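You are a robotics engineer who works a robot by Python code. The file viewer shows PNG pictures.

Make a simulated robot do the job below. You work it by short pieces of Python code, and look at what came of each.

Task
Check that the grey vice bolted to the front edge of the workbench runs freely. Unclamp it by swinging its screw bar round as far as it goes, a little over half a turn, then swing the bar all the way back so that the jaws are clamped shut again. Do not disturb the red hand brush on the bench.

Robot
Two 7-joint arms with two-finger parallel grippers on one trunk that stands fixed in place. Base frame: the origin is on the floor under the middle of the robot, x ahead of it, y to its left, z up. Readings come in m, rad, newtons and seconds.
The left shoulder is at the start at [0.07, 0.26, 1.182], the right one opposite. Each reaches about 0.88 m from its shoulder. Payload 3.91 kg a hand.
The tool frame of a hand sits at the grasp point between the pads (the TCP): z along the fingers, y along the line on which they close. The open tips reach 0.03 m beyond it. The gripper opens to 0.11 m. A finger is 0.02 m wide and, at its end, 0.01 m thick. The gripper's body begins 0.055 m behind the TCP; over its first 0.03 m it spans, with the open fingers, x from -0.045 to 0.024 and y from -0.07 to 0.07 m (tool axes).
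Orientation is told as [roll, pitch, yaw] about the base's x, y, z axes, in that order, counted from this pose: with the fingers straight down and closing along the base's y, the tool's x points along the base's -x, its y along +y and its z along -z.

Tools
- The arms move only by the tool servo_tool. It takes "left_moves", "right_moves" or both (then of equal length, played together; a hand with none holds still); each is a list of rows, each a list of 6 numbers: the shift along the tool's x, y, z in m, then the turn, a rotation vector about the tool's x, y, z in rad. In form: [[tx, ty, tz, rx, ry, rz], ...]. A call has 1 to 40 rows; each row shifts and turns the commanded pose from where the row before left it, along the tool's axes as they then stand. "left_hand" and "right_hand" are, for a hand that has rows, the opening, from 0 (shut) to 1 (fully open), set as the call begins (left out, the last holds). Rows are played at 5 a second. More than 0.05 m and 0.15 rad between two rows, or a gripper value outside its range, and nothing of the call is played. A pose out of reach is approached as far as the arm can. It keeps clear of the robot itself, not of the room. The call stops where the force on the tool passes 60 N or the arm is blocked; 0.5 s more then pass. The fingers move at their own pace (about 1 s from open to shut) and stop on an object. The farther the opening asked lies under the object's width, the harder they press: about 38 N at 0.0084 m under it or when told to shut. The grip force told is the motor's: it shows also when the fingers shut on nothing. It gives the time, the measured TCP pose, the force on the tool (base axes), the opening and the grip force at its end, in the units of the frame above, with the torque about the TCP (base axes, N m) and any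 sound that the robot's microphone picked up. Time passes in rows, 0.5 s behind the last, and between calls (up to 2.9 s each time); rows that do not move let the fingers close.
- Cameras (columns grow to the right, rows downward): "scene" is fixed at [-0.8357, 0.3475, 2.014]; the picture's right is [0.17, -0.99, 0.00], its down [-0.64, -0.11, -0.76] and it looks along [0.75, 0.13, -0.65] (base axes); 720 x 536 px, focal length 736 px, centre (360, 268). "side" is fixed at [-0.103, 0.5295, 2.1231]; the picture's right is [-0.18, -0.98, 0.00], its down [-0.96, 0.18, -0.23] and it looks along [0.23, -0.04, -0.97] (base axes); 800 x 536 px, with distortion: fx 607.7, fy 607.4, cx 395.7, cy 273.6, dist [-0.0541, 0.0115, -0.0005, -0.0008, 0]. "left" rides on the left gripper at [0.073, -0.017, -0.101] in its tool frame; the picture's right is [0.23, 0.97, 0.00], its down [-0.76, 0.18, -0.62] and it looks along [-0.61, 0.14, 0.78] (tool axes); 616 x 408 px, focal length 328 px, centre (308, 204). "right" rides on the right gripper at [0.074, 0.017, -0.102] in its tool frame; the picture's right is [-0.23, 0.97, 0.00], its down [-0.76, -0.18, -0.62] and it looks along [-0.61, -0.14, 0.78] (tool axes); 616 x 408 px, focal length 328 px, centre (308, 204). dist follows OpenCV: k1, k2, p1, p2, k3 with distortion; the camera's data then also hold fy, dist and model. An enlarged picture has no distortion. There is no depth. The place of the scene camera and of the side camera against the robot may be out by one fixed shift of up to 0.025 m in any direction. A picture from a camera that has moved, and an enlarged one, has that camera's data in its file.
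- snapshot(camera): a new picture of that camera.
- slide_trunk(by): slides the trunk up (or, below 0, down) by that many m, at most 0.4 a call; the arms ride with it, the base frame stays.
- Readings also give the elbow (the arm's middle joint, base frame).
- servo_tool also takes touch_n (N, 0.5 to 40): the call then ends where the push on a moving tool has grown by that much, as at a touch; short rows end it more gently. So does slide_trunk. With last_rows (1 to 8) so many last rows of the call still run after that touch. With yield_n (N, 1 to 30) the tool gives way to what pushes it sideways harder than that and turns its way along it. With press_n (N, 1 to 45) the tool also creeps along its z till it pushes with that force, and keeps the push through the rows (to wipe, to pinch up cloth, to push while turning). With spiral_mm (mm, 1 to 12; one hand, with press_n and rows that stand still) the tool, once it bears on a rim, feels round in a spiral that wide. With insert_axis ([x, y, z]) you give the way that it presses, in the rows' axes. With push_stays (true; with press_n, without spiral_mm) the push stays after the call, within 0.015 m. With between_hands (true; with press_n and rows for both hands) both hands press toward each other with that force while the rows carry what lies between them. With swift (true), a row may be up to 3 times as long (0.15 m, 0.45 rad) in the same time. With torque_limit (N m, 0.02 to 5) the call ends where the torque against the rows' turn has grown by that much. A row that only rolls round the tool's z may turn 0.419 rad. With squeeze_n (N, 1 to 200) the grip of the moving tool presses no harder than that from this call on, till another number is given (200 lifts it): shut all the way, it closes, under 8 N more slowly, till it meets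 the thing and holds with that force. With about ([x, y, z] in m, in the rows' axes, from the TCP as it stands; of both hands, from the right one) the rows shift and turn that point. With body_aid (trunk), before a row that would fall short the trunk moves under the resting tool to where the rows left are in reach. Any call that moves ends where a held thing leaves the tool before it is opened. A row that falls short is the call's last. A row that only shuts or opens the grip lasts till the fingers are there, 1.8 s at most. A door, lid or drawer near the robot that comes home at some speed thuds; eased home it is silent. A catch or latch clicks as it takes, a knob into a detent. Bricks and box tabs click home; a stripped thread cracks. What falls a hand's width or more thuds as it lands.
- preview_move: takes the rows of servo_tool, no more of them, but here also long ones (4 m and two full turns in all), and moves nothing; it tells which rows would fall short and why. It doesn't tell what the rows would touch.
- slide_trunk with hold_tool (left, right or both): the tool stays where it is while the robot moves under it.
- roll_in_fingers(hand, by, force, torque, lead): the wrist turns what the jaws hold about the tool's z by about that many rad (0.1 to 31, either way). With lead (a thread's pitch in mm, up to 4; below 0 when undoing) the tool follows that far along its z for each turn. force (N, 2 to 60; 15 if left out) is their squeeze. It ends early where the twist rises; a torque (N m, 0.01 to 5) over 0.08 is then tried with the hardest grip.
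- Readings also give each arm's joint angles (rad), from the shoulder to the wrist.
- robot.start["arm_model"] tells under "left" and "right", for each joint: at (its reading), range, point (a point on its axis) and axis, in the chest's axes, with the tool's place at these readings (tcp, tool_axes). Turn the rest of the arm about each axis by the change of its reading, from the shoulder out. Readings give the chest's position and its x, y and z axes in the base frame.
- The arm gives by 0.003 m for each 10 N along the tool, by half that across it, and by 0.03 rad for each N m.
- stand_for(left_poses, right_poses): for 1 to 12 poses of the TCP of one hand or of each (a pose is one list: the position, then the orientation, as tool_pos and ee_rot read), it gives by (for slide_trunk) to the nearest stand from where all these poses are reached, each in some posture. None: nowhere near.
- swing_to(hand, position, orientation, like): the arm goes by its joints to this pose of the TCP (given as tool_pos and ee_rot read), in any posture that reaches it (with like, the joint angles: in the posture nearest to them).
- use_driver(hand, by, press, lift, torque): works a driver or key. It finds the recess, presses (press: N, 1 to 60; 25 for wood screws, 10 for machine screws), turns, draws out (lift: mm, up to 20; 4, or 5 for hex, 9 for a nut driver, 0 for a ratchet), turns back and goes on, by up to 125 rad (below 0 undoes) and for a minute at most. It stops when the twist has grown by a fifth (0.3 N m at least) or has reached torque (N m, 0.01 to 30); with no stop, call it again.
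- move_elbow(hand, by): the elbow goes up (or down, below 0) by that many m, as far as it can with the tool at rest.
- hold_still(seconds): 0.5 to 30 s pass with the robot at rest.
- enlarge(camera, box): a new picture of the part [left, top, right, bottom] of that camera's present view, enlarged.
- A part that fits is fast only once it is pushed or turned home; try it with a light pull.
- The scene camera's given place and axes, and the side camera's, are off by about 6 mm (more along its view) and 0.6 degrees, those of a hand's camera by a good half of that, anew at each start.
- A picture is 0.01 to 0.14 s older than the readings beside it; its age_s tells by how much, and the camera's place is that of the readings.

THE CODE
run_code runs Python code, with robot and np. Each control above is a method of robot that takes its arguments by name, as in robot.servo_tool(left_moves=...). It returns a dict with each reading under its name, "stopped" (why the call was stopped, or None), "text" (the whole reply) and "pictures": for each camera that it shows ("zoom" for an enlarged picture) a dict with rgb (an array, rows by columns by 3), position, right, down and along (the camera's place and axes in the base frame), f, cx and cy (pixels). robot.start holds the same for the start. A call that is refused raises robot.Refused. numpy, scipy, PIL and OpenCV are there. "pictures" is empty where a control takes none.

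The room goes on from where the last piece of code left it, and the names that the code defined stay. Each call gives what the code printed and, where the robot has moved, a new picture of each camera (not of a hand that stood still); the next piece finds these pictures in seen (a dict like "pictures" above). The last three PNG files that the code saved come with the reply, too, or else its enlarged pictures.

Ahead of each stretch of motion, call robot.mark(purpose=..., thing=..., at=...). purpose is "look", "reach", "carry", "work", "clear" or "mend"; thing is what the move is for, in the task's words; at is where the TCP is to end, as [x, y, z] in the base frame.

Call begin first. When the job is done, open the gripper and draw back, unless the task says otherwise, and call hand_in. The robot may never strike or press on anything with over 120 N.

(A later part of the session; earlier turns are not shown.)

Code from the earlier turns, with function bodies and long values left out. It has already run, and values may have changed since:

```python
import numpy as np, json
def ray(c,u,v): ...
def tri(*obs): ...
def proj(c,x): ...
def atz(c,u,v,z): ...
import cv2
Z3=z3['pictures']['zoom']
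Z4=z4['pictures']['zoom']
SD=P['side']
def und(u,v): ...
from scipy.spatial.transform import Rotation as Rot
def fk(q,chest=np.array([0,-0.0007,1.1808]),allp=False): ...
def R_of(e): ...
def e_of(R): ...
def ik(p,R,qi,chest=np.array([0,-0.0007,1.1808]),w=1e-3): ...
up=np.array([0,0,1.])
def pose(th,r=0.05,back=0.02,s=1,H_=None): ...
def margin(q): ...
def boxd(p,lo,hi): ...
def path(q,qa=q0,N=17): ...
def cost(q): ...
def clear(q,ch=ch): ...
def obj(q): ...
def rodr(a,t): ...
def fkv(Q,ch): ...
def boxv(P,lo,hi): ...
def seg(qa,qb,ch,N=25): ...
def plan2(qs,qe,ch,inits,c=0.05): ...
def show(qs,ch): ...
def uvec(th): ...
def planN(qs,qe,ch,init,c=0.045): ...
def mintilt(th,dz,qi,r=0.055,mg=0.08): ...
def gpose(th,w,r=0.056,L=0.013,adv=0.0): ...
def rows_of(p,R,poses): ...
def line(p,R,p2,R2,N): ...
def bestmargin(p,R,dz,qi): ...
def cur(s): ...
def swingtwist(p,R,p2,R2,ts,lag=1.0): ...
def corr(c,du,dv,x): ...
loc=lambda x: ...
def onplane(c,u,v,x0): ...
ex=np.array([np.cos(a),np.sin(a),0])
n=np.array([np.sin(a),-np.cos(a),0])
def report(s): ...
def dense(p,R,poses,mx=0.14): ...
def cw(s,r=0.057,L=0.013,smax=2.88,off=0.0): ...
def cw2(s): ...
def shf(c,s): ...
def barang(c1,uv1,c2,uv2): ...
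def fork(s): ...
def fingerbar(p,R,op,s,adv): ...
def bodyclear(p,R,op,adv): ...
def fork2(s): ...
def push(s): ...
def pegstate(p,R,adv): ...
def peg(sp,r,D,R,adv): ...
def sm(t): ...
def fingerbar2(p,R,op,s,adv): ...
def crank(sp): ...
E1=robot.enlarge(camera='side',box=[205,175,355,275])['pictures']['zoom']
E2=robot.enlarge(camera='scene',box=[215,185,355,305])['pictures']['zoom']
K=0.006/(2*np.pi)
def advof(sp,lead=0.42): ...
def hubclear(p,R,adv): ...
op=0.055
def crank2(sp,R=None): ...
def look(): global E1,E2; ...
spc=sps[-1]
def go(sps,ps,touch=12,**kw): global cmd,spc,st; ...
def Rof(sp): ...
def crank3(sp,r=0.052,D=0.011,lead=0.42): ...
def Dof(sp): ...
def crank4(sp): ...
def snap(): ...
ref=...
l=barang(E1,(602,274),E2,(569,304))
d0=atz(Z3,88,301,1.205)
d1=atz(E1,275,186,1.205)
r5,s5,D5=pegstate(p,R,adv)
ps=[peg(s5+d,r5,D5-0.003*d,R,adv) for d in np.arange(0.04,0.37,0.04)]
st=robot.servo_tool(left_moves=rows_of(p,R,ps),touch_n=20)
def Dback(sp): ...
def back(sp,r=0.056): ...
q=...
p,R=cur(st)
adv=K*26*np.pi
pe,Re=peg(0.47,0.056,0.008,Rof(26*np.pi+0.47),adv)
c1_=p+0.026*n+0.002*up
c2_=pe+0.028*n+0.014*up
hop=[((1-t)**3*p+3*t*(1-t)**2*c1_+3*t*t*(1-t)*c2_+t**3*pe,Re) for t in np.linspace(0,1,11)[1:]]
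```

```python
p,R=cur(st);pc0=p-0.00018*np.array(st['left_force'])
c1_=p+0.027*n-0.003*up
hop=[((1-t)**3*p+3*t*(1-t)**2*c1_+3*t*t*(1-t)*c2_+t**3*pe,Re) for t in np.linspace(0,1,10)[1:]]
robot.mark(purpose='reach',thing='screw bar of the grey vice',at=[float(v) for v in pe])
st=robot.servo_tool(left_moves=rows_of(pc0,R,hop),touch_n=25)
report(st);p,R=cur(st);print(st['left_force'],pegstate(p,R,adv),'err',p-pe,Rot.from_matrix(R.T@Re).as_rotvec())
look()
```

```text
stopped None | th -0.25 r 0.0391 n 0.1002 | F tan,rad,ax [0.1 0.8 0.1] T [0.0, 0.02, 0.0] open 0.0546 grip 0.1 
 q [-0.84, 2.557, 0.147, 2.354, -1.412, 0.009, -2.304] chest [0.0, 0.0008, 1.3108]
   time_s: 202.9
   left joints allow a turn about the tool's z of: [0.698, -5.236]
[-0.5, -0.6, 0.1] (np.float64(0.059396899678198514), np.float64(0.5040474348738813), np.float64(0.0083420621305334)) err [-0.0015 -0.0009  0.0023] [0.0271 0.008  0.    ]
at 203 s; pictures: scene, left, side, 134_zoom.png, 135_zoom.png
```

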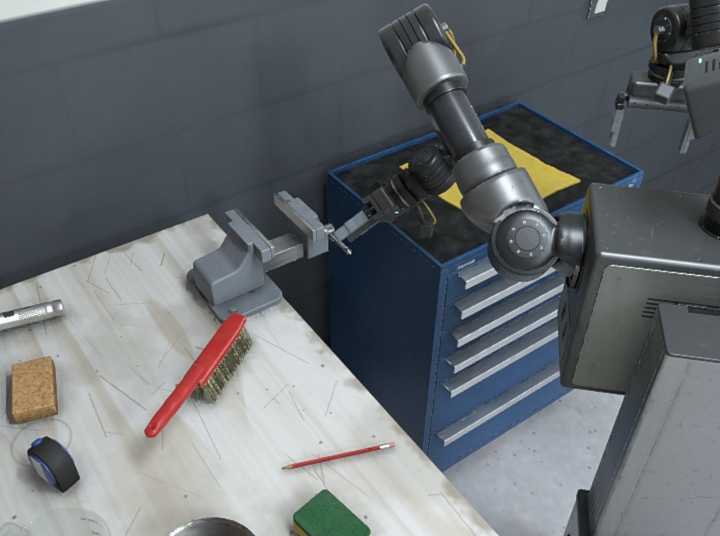

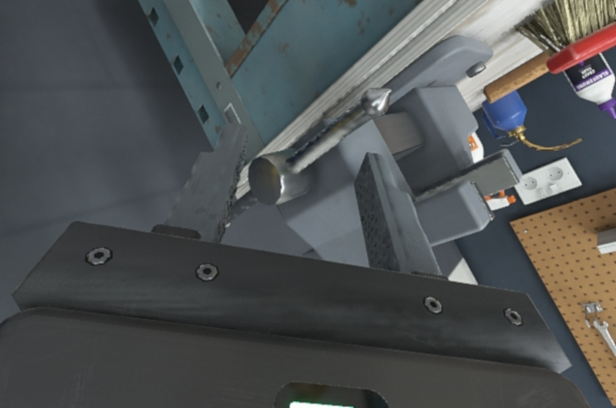

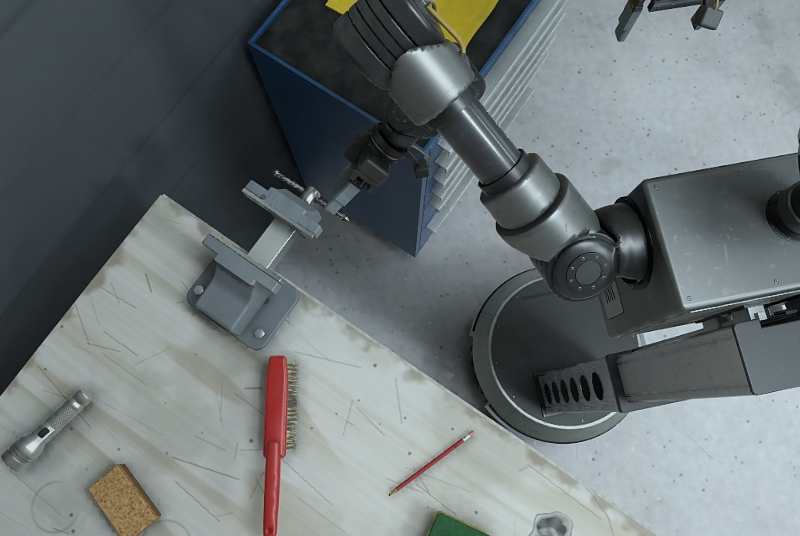

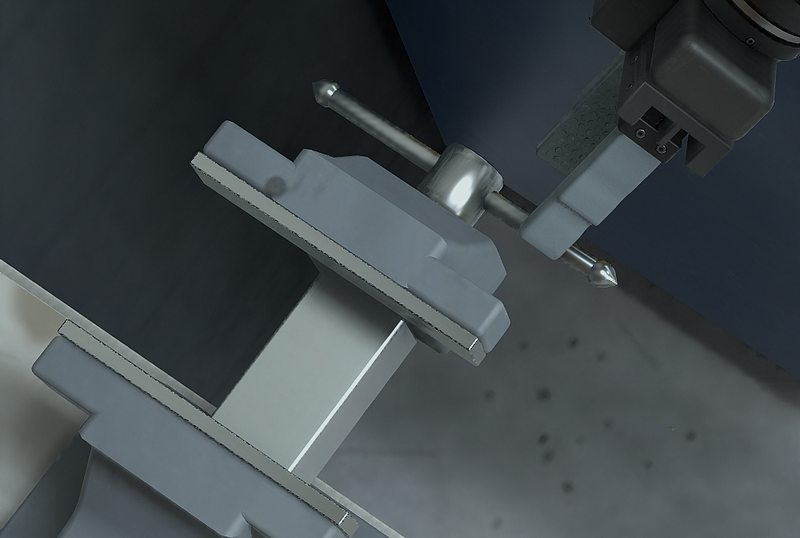

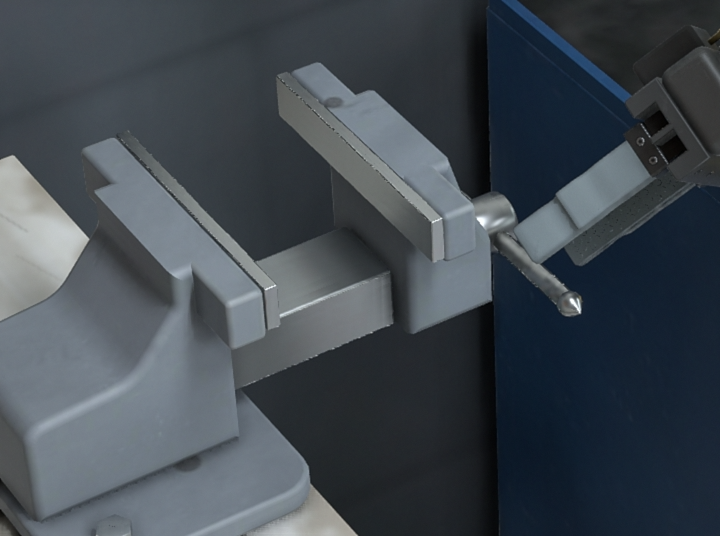

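```python
cmd=cur(st);spc=26*np.pi+0.5
def advof(sp,lead=-0.33):return K*(sp+lead)
def back(sp,r=0.056):return peg(sp,r,Dback(sp),Rof(sp),K*max(sp-0.33,0))
steps=np.r_[0.06,0.1,0.15,np.full(37,0.2)]
sps=spc-np.cumsum(steps);ps=[back(s) for s in sps]
go(sps,ps,touch=None);look()
```

```text
stopped None | th 1.281 r 0.0683 n 0.0902 | F tan,rad,ax [-1.5  0.  -2.8] T [0.02, -0.01, 0.06] open 0.0552 grip 2.1 
 q [-1.068, 2.539, 0.112, 2.208, -1.312, -0.14, -2.292] chest [0.0001, 0.001, 1.3108]
   time_s: 211.3
   left joints allow a turn about the tool's z of: [0.698, -5.236]
[-3.0, 1.0, 0.4] sp 74.47 [0.0563 5.3813 0.0113] err [-0.0009 -0.0006  0.0004]
at 211 s; pictures: scene, left, side, 139_zoom.png, 140_zoom.png
```

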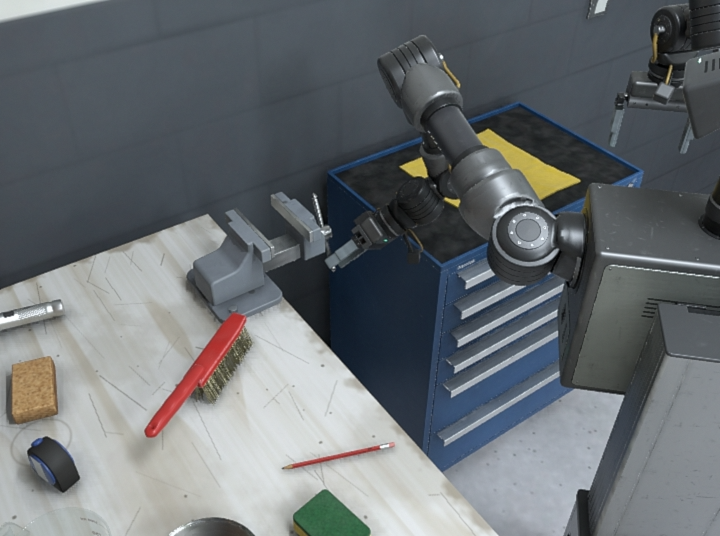

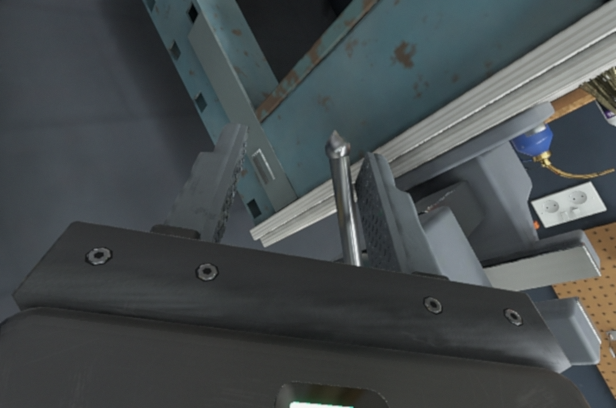

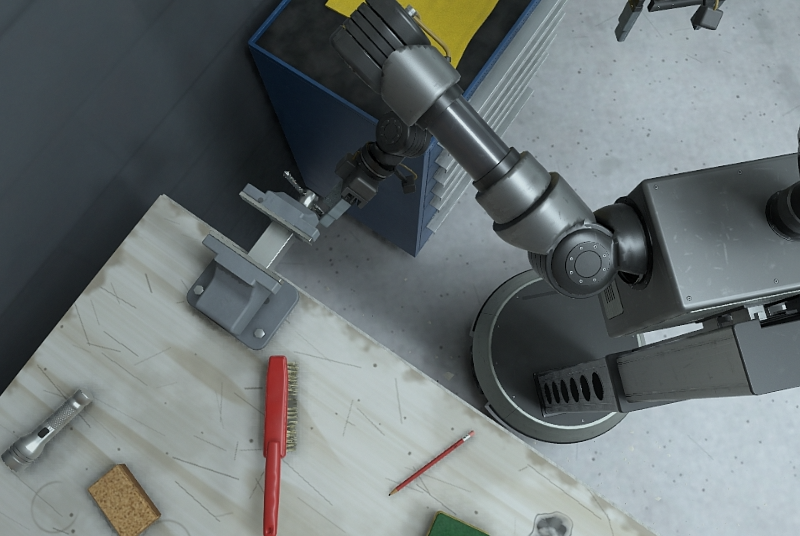

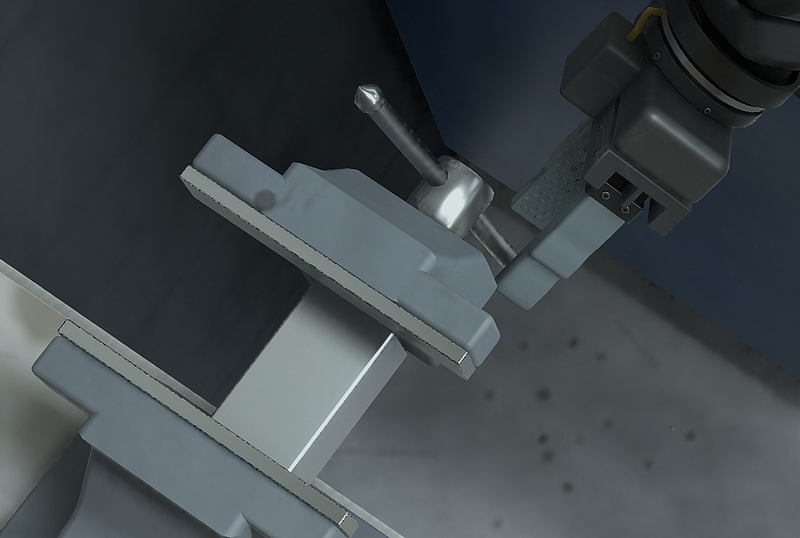

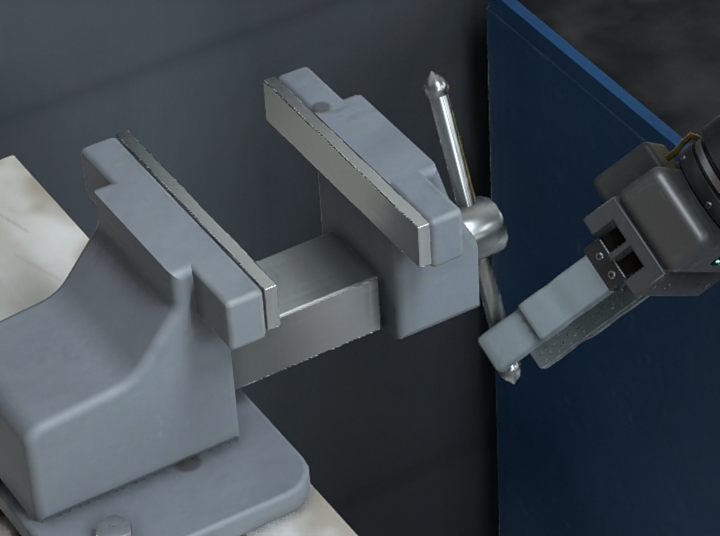

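```python
d0=atz(Z3,88,301,1.205);print('spot',(atz(E1,265,201,1.205)-d0)@n,advof(spc))
tpl=cv2.cvtColor(np.ascontiguousarray(E1['rgb']),cv2.COLOR_RGB2GRAY)[201-45:201+45,265-55:265+45].copy()
def jaw():
    c=robot.enlarge(camera='side',box=[195,150,395,285])['pictures']['zoom']
    m=cv2.matchTemplate(cv2.cvtColor(np.ascontiguousarray(c['rgb']),cv2.COLOR_RGB2GRAY),tpl,cv2.TM_CCOEFF_NORMED);_,sc,_,(u,v)=cv2.minMaxLoc(m)
    return (atz(c,u+55,v+45,1.205)-d0)@n,sc
for k in range(3):
    sps=spc-np.pi/10*np.arange(1,41);ps=[back(s,0.057) for s in sps]
    if not go(sps,ps,touch=None):break
    j,sc=jaw();print('jaw',round(j,4),'expected',round(advof(spc),4),sc)
    if abs(j-advof(spc))>0.0015:break
look()
```

```text
spot 0.07022676088283071 0.07079983037452266
stopped None | th 1.295 r 0.0694 n 0.0765 | F tan,rad,ax [-0.  -0.2 -2.9] T [-0.01, -0.01, 0.04] open 0.0555 grip 1.2 
 q [-1.086, 2.534, 0.089, 2.206, -1.321, -0.157, -2.283] chest [0.0016, 0.0005, 1.3097]
   time_s: 219.7
   left joints allow a turn about the tool's z of: [0.698, -5.236]
[-2.0, 2.1, 0.2] sp 61.91 [0.0563 5.3812 0.0126] err [-0.0012  0.001   0.    ]
jaw 0.0583 expected 0.0588 0.968084990978241
stopped None | th 1.281 r 0.0706 n 0.0655 | F tan,rad,ax [-1.5 -0.3 -2.2] T [0.02, -0.01, 0.11] open 0.0551 grip 1.4 
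 q [-1.101, 2.524, 0.075, 2.201, -1.332, -0.168, -2.278] chest [0.0006, 0.0012, 1.3116]
   time_s: 228.3
   left joints allow a turn about the tool's z of: [0.698, -5.236]
[-2.5, 0.6, 0.7] sp 49.34 [0.0583 5.3735 0.0111] err [-0.0012 -0.0011 -0.0007]
jaw 0.0464 expected 0.0468 0.9516088962554932
stopped None | th 1.262 r 0.0707 n 0.0527 | F tan,rad,ax [-2.2 -0.4 -4. ] T [0.05, 0.01, 0.08] open 0.0552 grip 2.5 
 q [-1.101, 2.52, 0.038, 2.204, -1.319, -0.188, -2.278] chest [0.0003, 0.0004, 1.3095]
   time_s: 236.8
   left joints allow a turn about the tool's z of: [0.698, -5.236]
[-4.2, 1.5, 1.0] sp 36.77 [0.0587 5.4047 0.0118] err [-0.0027 -0.0016 -0.0004]
jaw 0.0345 expected 0.0348 0.9265360236167908
at 237 s; pictures: scene, left, side, 150_zoom.png, 151_zoom.png, 152_zoom.png
```

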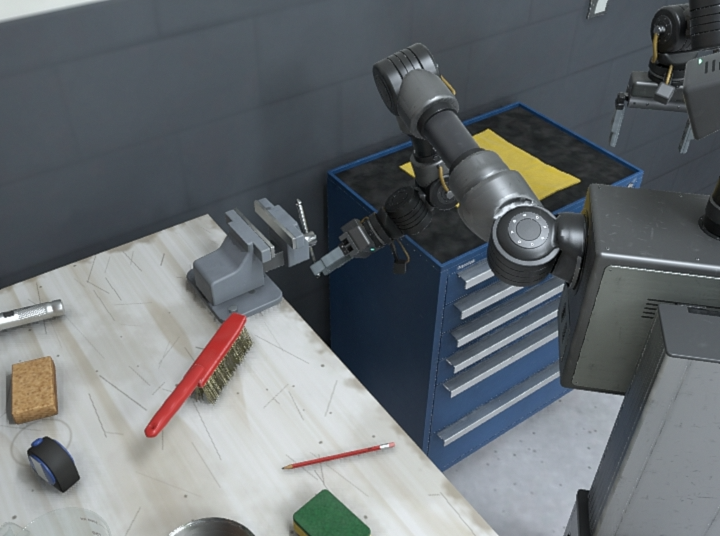

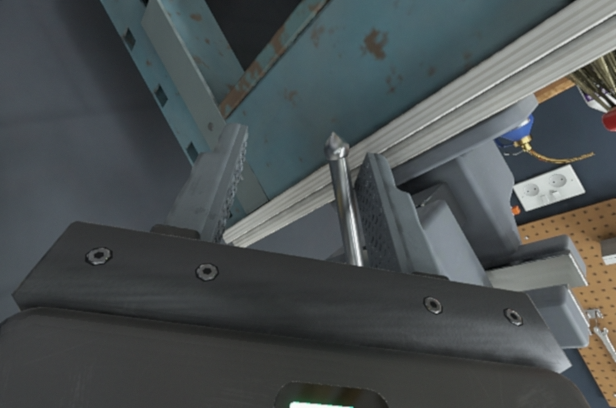

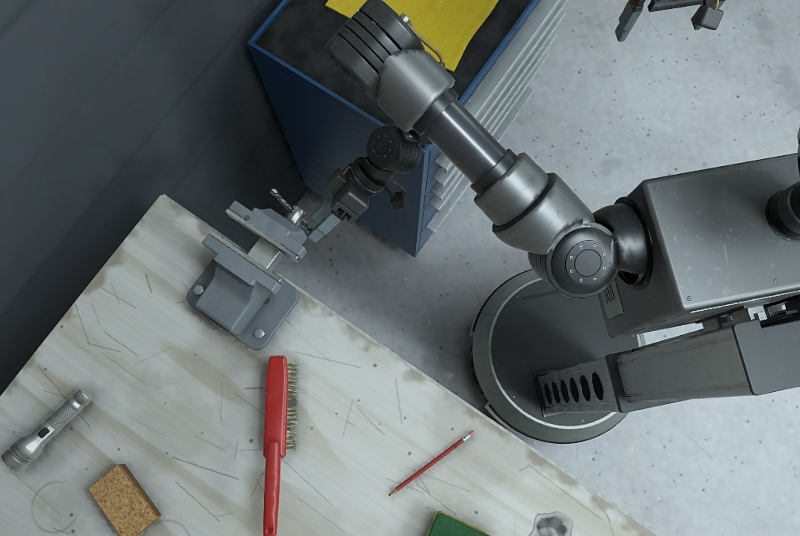

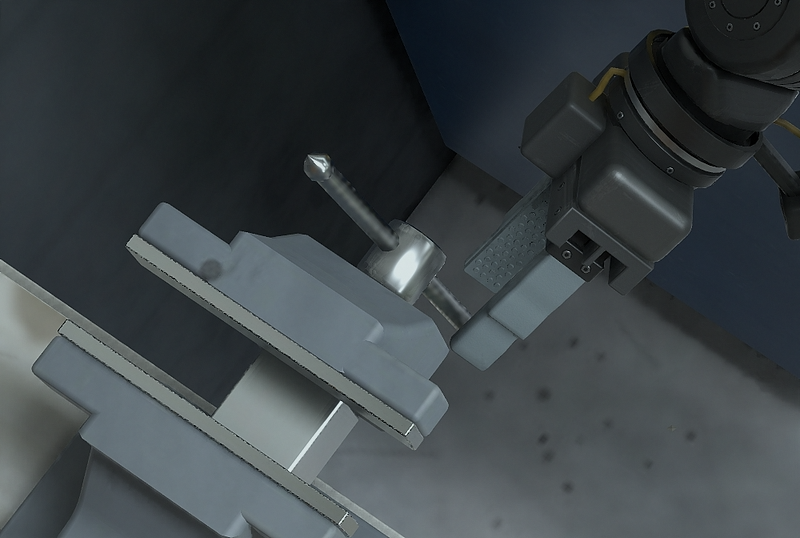

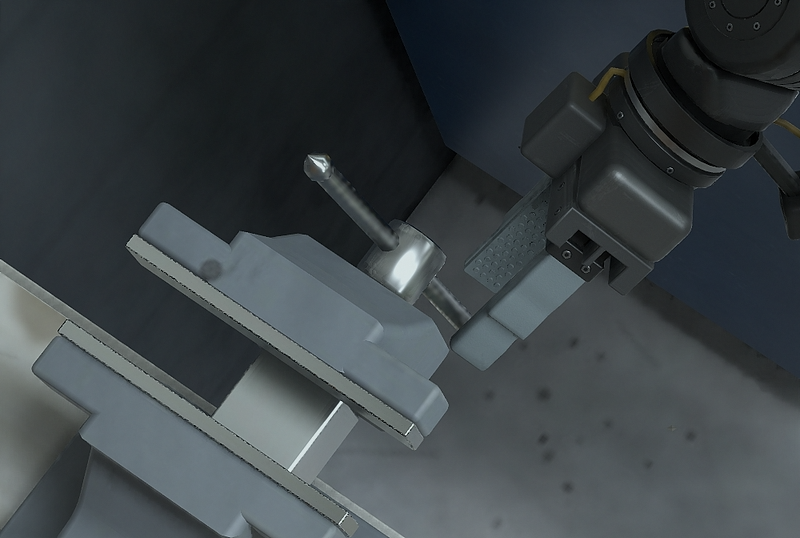

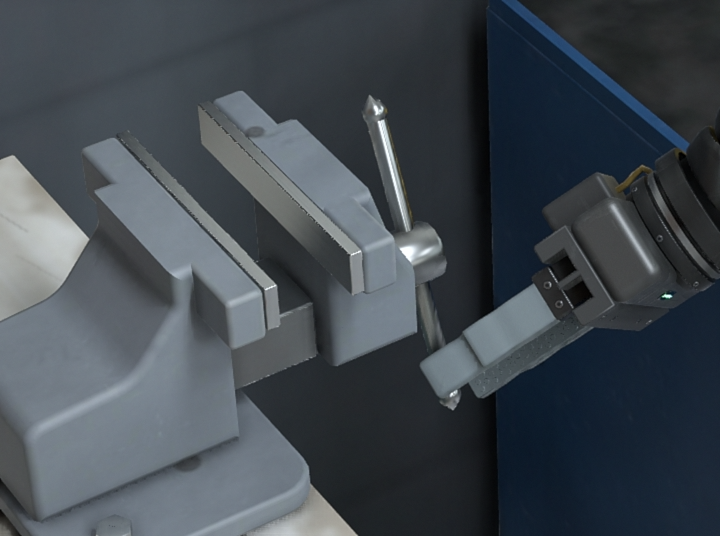

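```python
Rfin=gpose(-2.85,(0.06,-0.55))[1];rvF=Rot.from_matrix(Rof(0).T@Rfin).as_rotvec()
def last(sp):
    t=sm((2.6-sp)/1.9);t2=sm((1.2-sp)/0.85)
    return peg(sp,0.057+0.002*t2,Dback(sp)+(0.0175-Dback(sp))*t2,Rof(sp)@Rot.from_rotvec(rvF*t).as_matrix(),K*max(sp-0.3,0))
q=np.array(st['left_joint angles']);okk=True
for sp in np.r_[np.arange(2.6,1.0,-0.3),np.arange(1.0,-0.05,-0.1)]:
    p,R=last(sp);m,q=bestmargin(p,R,0.13,q);adv=K*max(sp-0.3,0)
    sb=next(x for x in np.arange(sp,sp-1,-0.01) if fingerbar2(p,R,op,x,adv)[0][0]>0)
    print(round(sp,2),'m',round(m,3),'clear',round(bodyclear(p,R,op,adv),4),'hub',round(hubclear(p,R,adv),4),'bar',round(sb,2),np.round(fingerbar2(p,R,op,sb,adv),3).tolist())
    if sp>0.95 and min(bodyclear(p,R,op,adv),hubclear(p,R,adv))<0.005:okk=False
for k in range(3):
    if k<2:sps=spc-np.pi/10*np.arange(1,41)
    else:
        if not okk:break
        sps=np.r_[np.linspace(spc,2.0,32)[1:],1.75,1.52,1.33,1.18,1.1]
    ps=[last(s) for s in sps]
    if not go(sps,ps,touch=None):break
    j,sc=jaw();print('jaw',round(j,4),'expected',round(advof(spc),4),sc)
    if abs(j-advof(spc))>0.0015:break
look()
```

```text
2.6 m 0.138 clear 0.0113 hub 0.0299 bar 2.37 [[0.0, 0.047, 0.016], [0.064, 0.041, 0.017]]
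2.3 m 0.125 clear 0.0162 hub 0.0286 bar 2.03 [[0.0, 0.05, 0.016], [0.059, 0.023, 0.026]]
2.0 m 0.112 clear 0.0206 hub 0.0269 bar 1.71 [[0.0, 0.054, 0.016], [0.047, 0.015, 0.037]]
1.7 m 0.101 clear 0.0227 hub 0.016 bar 1.41 [[0.0, 0.057, 0.018], [0.034, 0.015, 0.042]]
1.4 m 0.094 clear 0.0222 hub 0.0117 bar 1.12 [[0.0, 0.049, 0.025], [0.025, 0.015, 0.044]]
1.1 m 0.094 clear 0.0187 hub 0.0089 bar 0.79 [[0.0, 0.052, 0.025], [0.022, 0.015, 0.042]]
1.0 m 0.096 clear 0.0165 hub 0.0076 bar 0.69 [[0.0, 0.054, 0.024], [0.021, 0.015, 0.04]]
0.9 m 0.099 clear 0.0137 hub 0.006 bar 0.59 [[0.0, 0.056, 0.023], [0.021, 0.015, 0.037]]
0.8 m 0.104 clear 0.0104 hub 0.0057 bar 0.49 [[0.0, 0.057, 0.021], [0.022, 0.015, 0.034]]
0.7 m 0.108 clear 0.007 hub 0.0106 bar 0.4 [[0.0, 0.059, 0.02], [0.025, 0.015, 0.031]]
0.6 m 0.113 clear 0.0034 hub 0.0159 bar 0.31 [[0.0, 0.061, 0.018], [0.028, 0.015, 0.028]]
0.5 m 0.118 clear 0.0032 hub 0.0212 bar 0.22 [[0.0, 0.062, 0.017], [0.032, 0.02, 0.025]]
0.4 m 0.122 clear 0.0055 hub 0.0264 bar 0.13 [[0.0, 0.063, 0.017], [0.035, 0.025, 0.022]]
0.3 m 0.126 clear 0.0073 hub 0.028 bar 0.04 [[0.0, 0.065, 0.017], [0.037, 0.03, 0.02]]
0.2 m 0.129 clear 0.0086 hub 0.0292 bar -0.05 [[0.0, 0.066, 0.017], [0.04, 0.035, 0.018]]
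0.1 m 0.133 clear 0.0094 hub 0.0306 bar -0.14 [[0.0, 0.067, 0.017], [0.042, 0.04, 0.016]]
0.0 m 0.136 clear 0.0097 hub 0.0315 bar -0.22 [[0.0, 0.068, 0.017], [0.044, 0.044, 0.015]]
stopped None | th 1.305 r 0.072 n 0.0393 | F tan,rad,ax [-2.1 -0.2 -1.7] T [0.04, -0.01, 0.01] open 0.0551 grip 1.1 
 q [-1.094, 2.492, 0.009, 2.206, -1.311, -0.223, -2.292] chest [0.0003, 0.0003, 1.3095]
   time_s: 245.4
   left joints allow a turn about the tool's z of: [0.698, -5.236]
[-2.6, -0.1, 0.7] sp 24.21 [0.0583 5.366  0.0132] err [-0.0018  0.0012 -0.0025]
jaw 0.0225 expected 0.0228 0.918928861618042
stopped None | th 1.312 r 0.0714 n 0.0265 | F tan,rad,ax [-2.3  0.1 -2.6] T [0.02, 0.0, 0.05] open 0.0551 grip 1.2 
 q [-1.082, 2.454, -0.007, 2.206, -1.323, -0.257, -2.311] chest [0.0005, 0.0004, 1.3095]
   time_s: 253.9
   left joints allow a turn about the tool's z of: [0.698, -5.236]
[-3.4, 0.3, 0.5] sp 11.64 [0.0573 5.3713 0.0139] err [-0.0019  0.0022 -0.002 ]
jaw 0.0106 expected 0.0108 0.858361005783081
stopped None | th -0.976 r 0.0303 n 0.0191 | F tan,rad,ax [-0.5 -1.7 -0.4] T [-0.04, -0.04, -0.06] open 0.0549 grip 0.1 
 q [-0.759, 2.51, -0.147, 2.133, -1.326, 0.106, -2.864] chest [0.0002, -0.0, 1.3102]
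   time_s: 261.6
   left joints allow a turn about the tool's z of: [0.0, -5.76]
[0.7, 1.2, -1.1] sp 1.1 [0.0566 1.104  0.0096] err [ 0.0001  0.0002 -0.0006]
jaw -0.0345 expected 0.0007 0.6303505301475525
at 262 s; pictures: scene, left, side, 162_zoom.png, 163_zoom.png, 164_zoom.png
```

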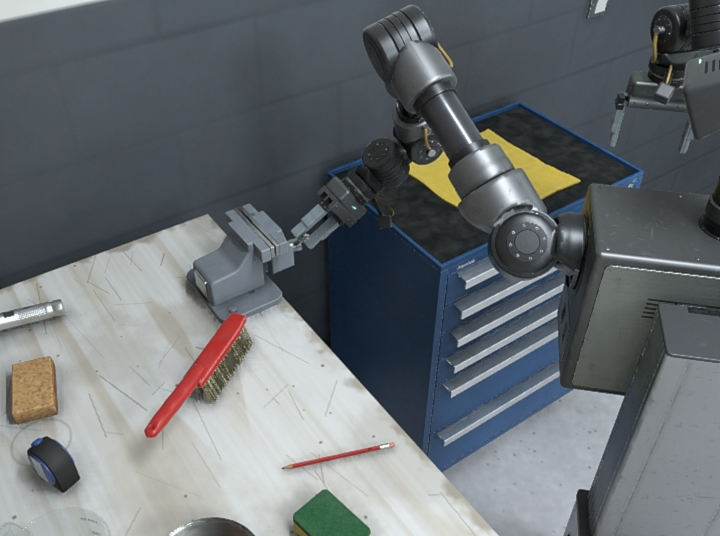

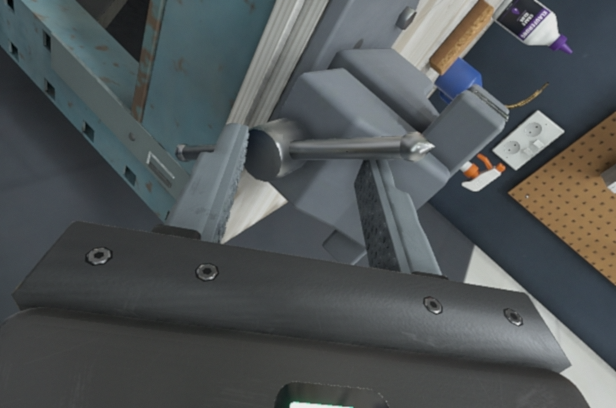

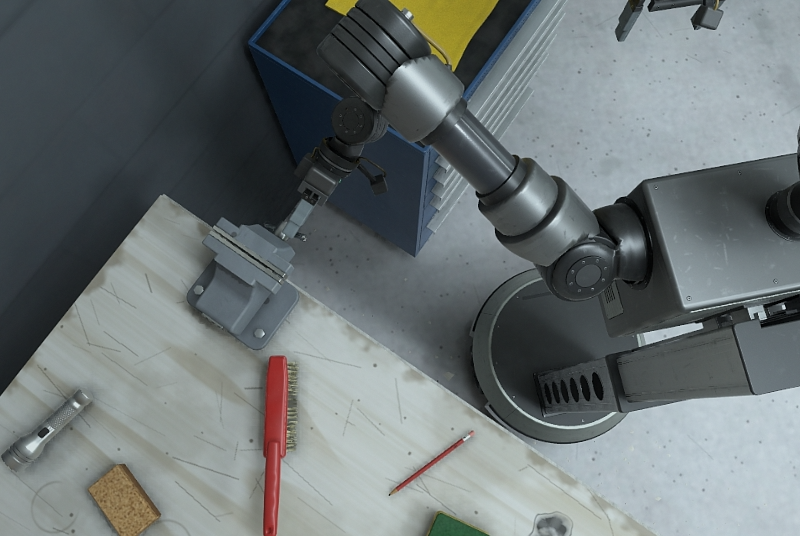

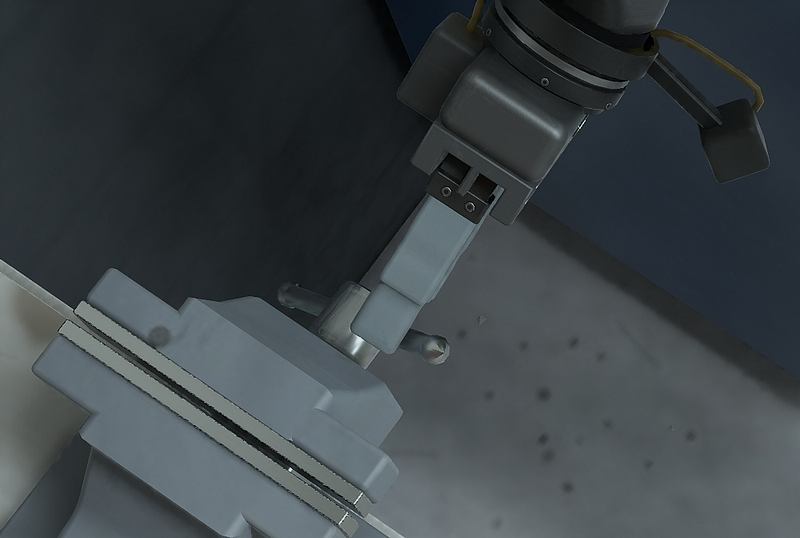

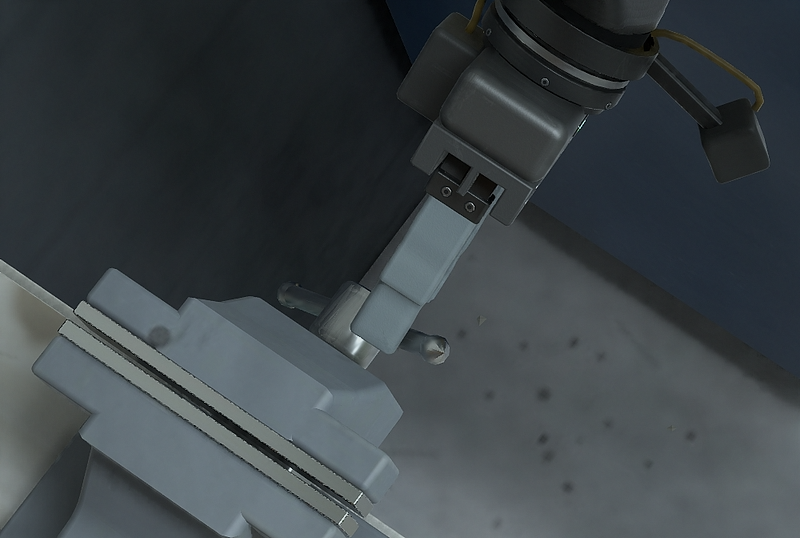

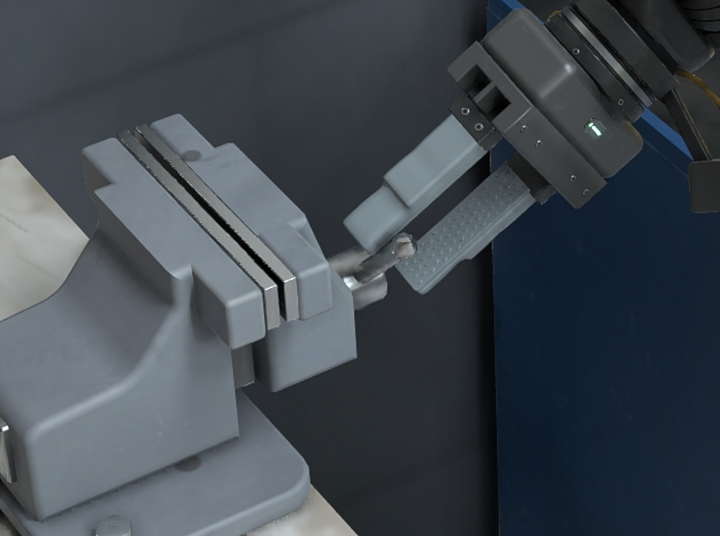

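```python
print('spot',(atz(E1,159,336,1.205)-d0)@n)
barang(E1,(435,349),E2,(404,245))
sps=np.r_[np.arange(1.0,0.39,-0.1),np.arange(0.34,-0.1,-0.04)];ps=[last(s) for s in sps]
rows=rows_of(*cmd,ps);print(robot.preview_move(left_moves=rows)['text'])
robot.mark(purpose='work',thing='screw bar of the grey vice',at=[float(v) for v in last(0.23)[0]])
st=robot.servo_tool(left_moves=rows,touch_n=18)
report(st);print(st['left_force'],pegstate(*cur(st),0))
G1=robot.enlarge(camera='side',box=[225,190,335,270])['pictures']['zoom'];G2=robot.enlarge(camera='scene',box=[225,195,335,285])['pictures']['zoom']
```

```text
spot 0.0009241239953798995
ball vs start [0.0235 0.0002 0.0551] [0.0, 0.0] elev deg 46.9
every row is in reach
stopped stopped in row 16 (left hand): the force on the tool changed by as much as was asked; the commanded pose now lies on the row's line, as far along as the tool got | th 0.381 r 0.0547 n 0.0069 | F tan,rad,ax [-3.2 -1.3 -2.9] T [-0.02, 0.08, -0.03] open 0.0557 grip 2.3 
 q [-0.908, 2.473, -0.11, 2.199, -1.302, 0.047, -2.728] chest [-0.0003, -0.0004, 1.3101]
   time_s: 265.8
   left joints allow a turn about the tool's z of: [0.175, -5.585]
   stopped in row 16 (left hand): the force on the tool changed by as much as was asked; the commanded pose now lies on the row's line, as far along as the tool got
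[-2.0, 2.1, 3.5] (np.float64(0.06045065179935219), np.float64(0.21092902840085248), np.float64(0.020454156132453646))
at 266 s; pictures: scene, left, side, 168_zoom.png, 169_zoom.png
```

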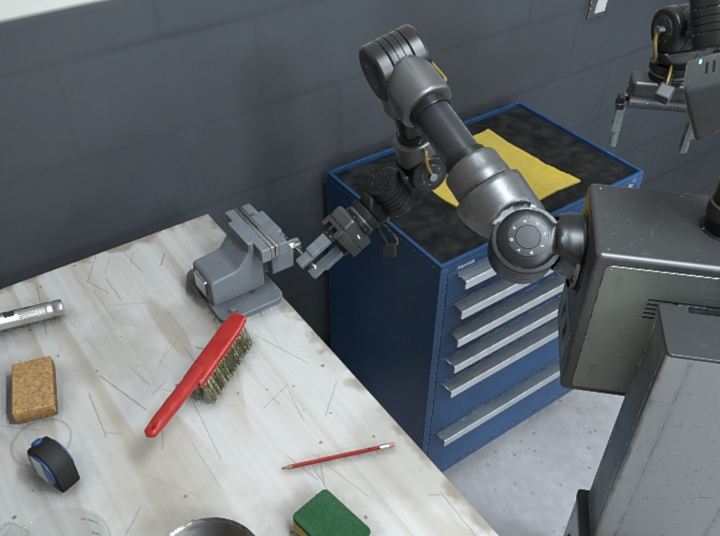

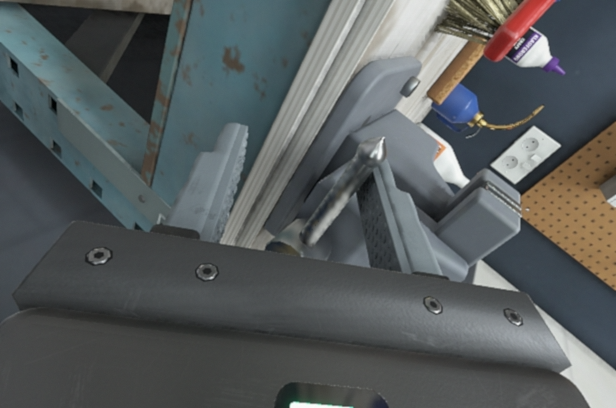

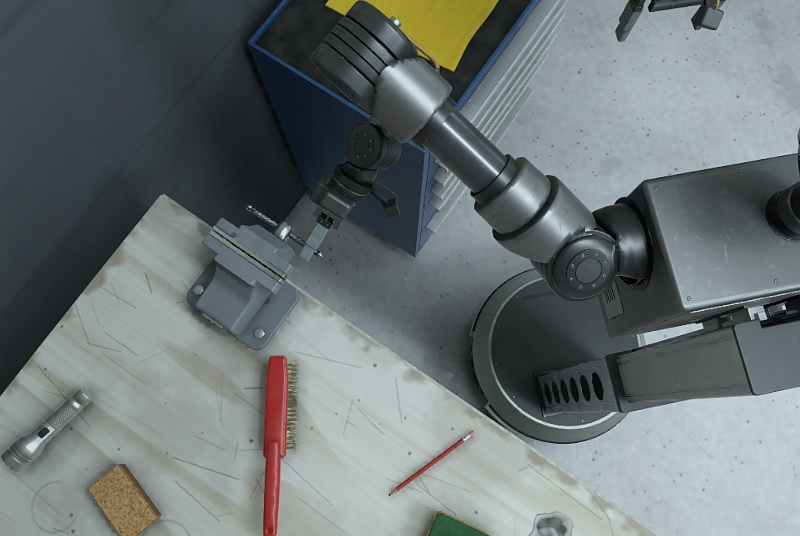

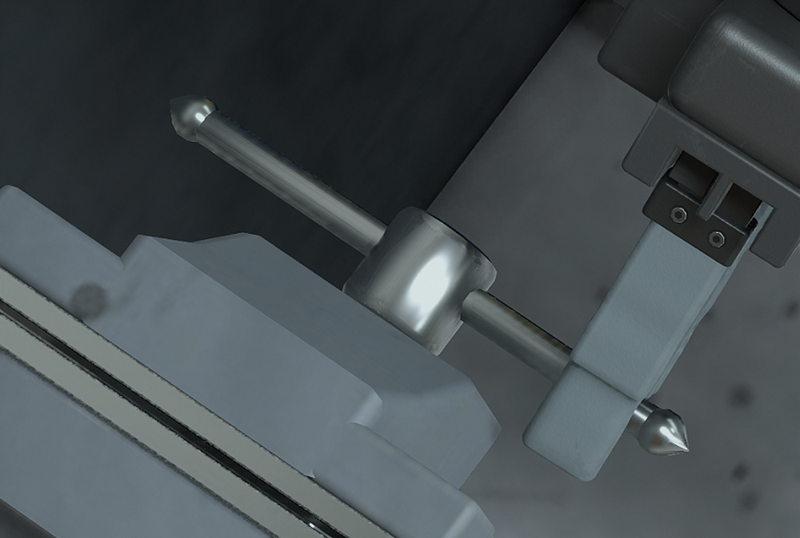

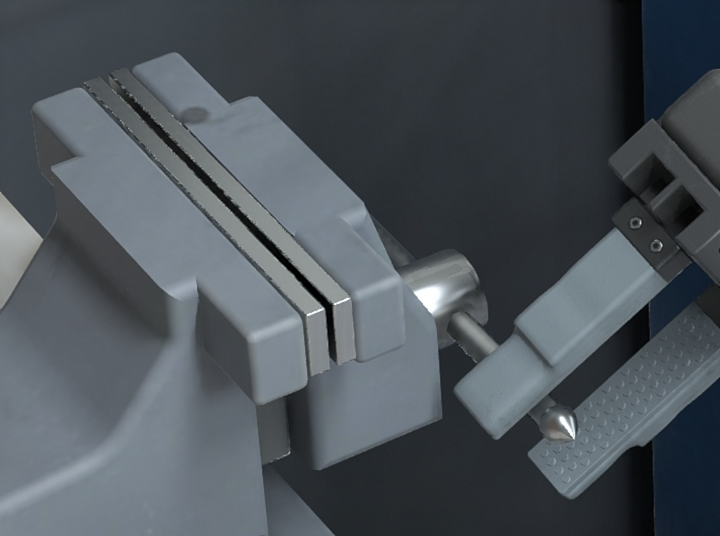

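```python
p,R=cur(st)
print('open clearance',bodyclear(p+0.002*R[:,1],R,0.11,0),loc(p+R@[0,0.067,0.03]))
pend=p-0.11*R[:,2]+0.004*R[:,1]+0.01*n;Rend=gpose(-2.8,(0.1,-0.72))[1];rv=Rot.from_matrix(R.T@Rend).as_rotvec()
ts=np.array([0.06,0.16,0.3,0.47,0.65,0.81,0.93,1.0])
ps=[(p+(pend-p)*t,R@Rot.from_rotvec(rv*t).as_matrix()) for t in ts]
rows=rows_of(p,R,ps);pv=robot.preview_move(left_moves=rows)['text'];print(pv)
if 'every row' in pv and bodyclear(p+0.002*R[:,1],R,0.11,0)>0.005:
    robot.mark(purpose='clear',thing='screw bar of the grey vice',at=[float(v) for v in pend])
    st=robot.servo_tool(left_moves=rows,left_hand=1.0);print(st['text'])
G1=robot.enlarge(camera='side',box=[225,190,335,270])['pictures']['zoom'];G2=robot.enlarge(camera='scene',box=[225,195,335,285])['pictures']['zoom']
def shift(a,b,u,v,h=30,m=25):
    g=lambda x:cv2.cvtColor(np.ascontiguousarray(x),cv2.COLOR_RGB2GRAY)
    r=cv2.matchTemplate(g(b)[v-h-m:v+h+m,u-h-m:u+h+m],g(a)[v-h:v+h,u-h:u+h],cv2.TM_CCOEFF_NORMED);_,sc,_,l=cv2.minMaxLoc(r);return l[0]-m,l[1]-m,round(sc,2)
now=robot.snapshot(camera='side')['pictures']['side']['rgb']
print('ball',shift(Z3['rgb'],G1['rgb'],662,432),shift(Z4['rgb'],G2['rgb'],558,424),'jaw',shift(Z3['rgb'],G1['rgb'],88,301),'brush',shift(SD['rgb'],now,278,375),shift(SD['rgb'],now,274,460))
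```

```text
open clearance 0.015712348487322766 [-0.0658 -0.0387  0.028 ]
every row is in reach
time_s: 267.8
left_tool_pos: [0.2897, 0.5425, 1.1638]
left_ee_rot: [0.719, -0.237, 0.882]
left_force: [-0.1, 0.3, 0.1]
left_wrist_torque: [0.02, 0.01, 0.05]
left_opening: 0.1098
left_grasp_force: 0.0
left_joint angles: [-0.607, 2.56, 0.063, 2.297, -1.274, 0.269, -2.73]
left_elbow: [0.2752, 0.4652, 1.556]
right_tool_pos: [0.3824, 0.048, 1.3496]
right_ee_rot: [0.001, 0.001, 0.001]
right_force: [-0.2, 0.7, -0.6]
right_wrist_torque: [0.0, 0.0, 0.0]
right_opening: 0.1102
right_grasp_force: 0.2
right_joint angles: [2.719, -0.115, -2.044, 1.703, -0.677, 1.038, -2.674]
right_elbow: [0.2381, -0.1896, 1.6432]
left joints allow a turn about the tool's z of: [0.175, -5.585]
trunk travel left (down, up): [-0.821, 0.119]
chest position: [0.0004, 0.0009, 1.3106]
chest axes: [[1.0, 0.0, -0.0002], [0.0, 1.0, -0.0003], [0.0002, 0.0003, 1.0]]
ball (0, 0, 0.97) (0, 0, 0.99) jaw (0, 0, 0.99) brush (0, 0, 1.0) (0, 0, 1.0)
at 268 s; pictures: scene, left, side, 173_zoom.png, 174_zoom.png
```

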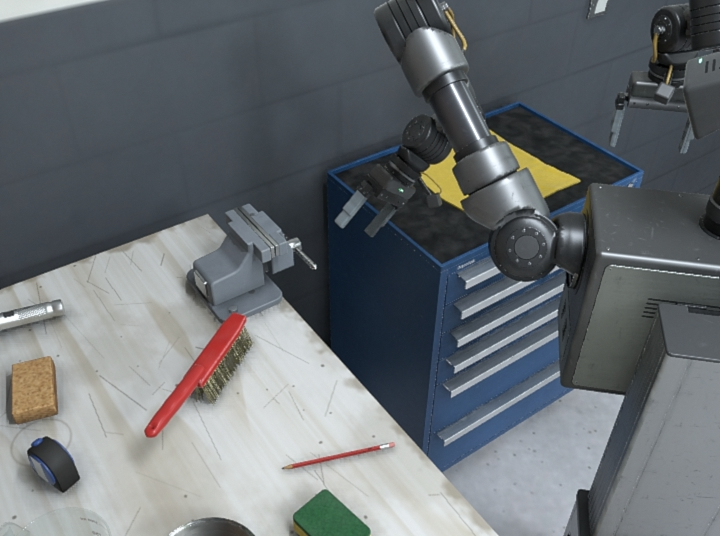

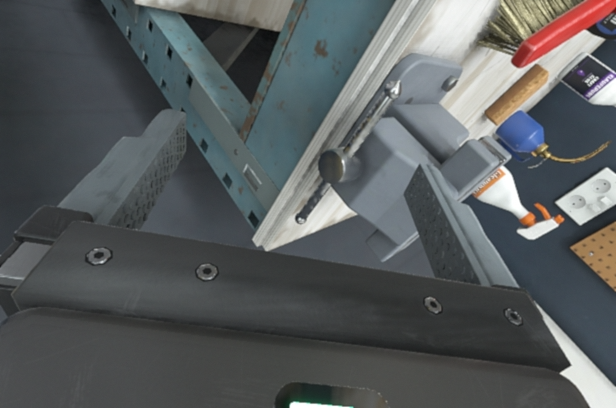

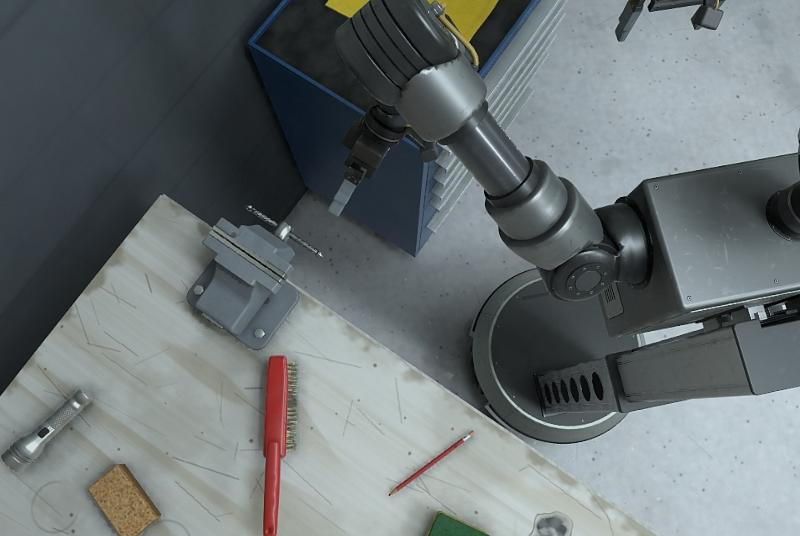

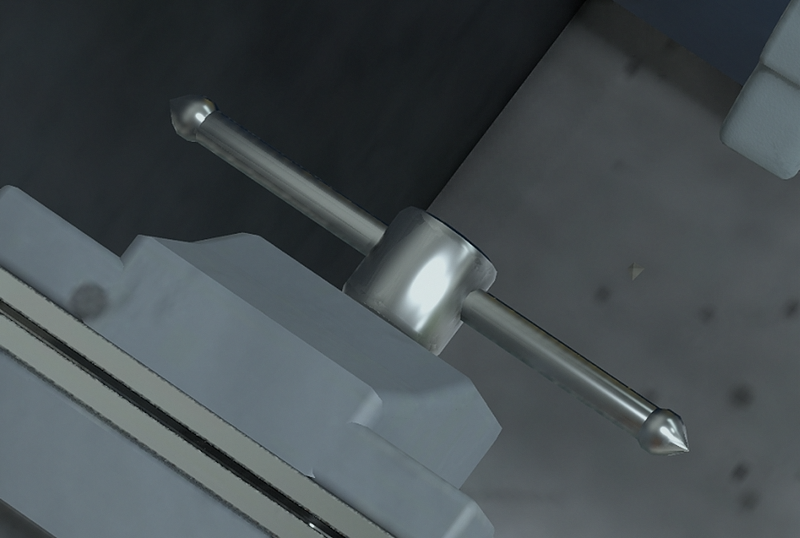

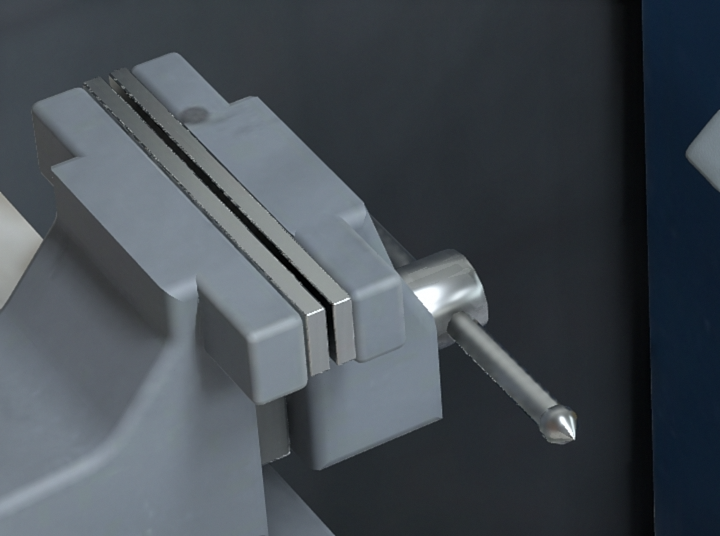

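Request:
hand_in()

```text
Handed in.
```

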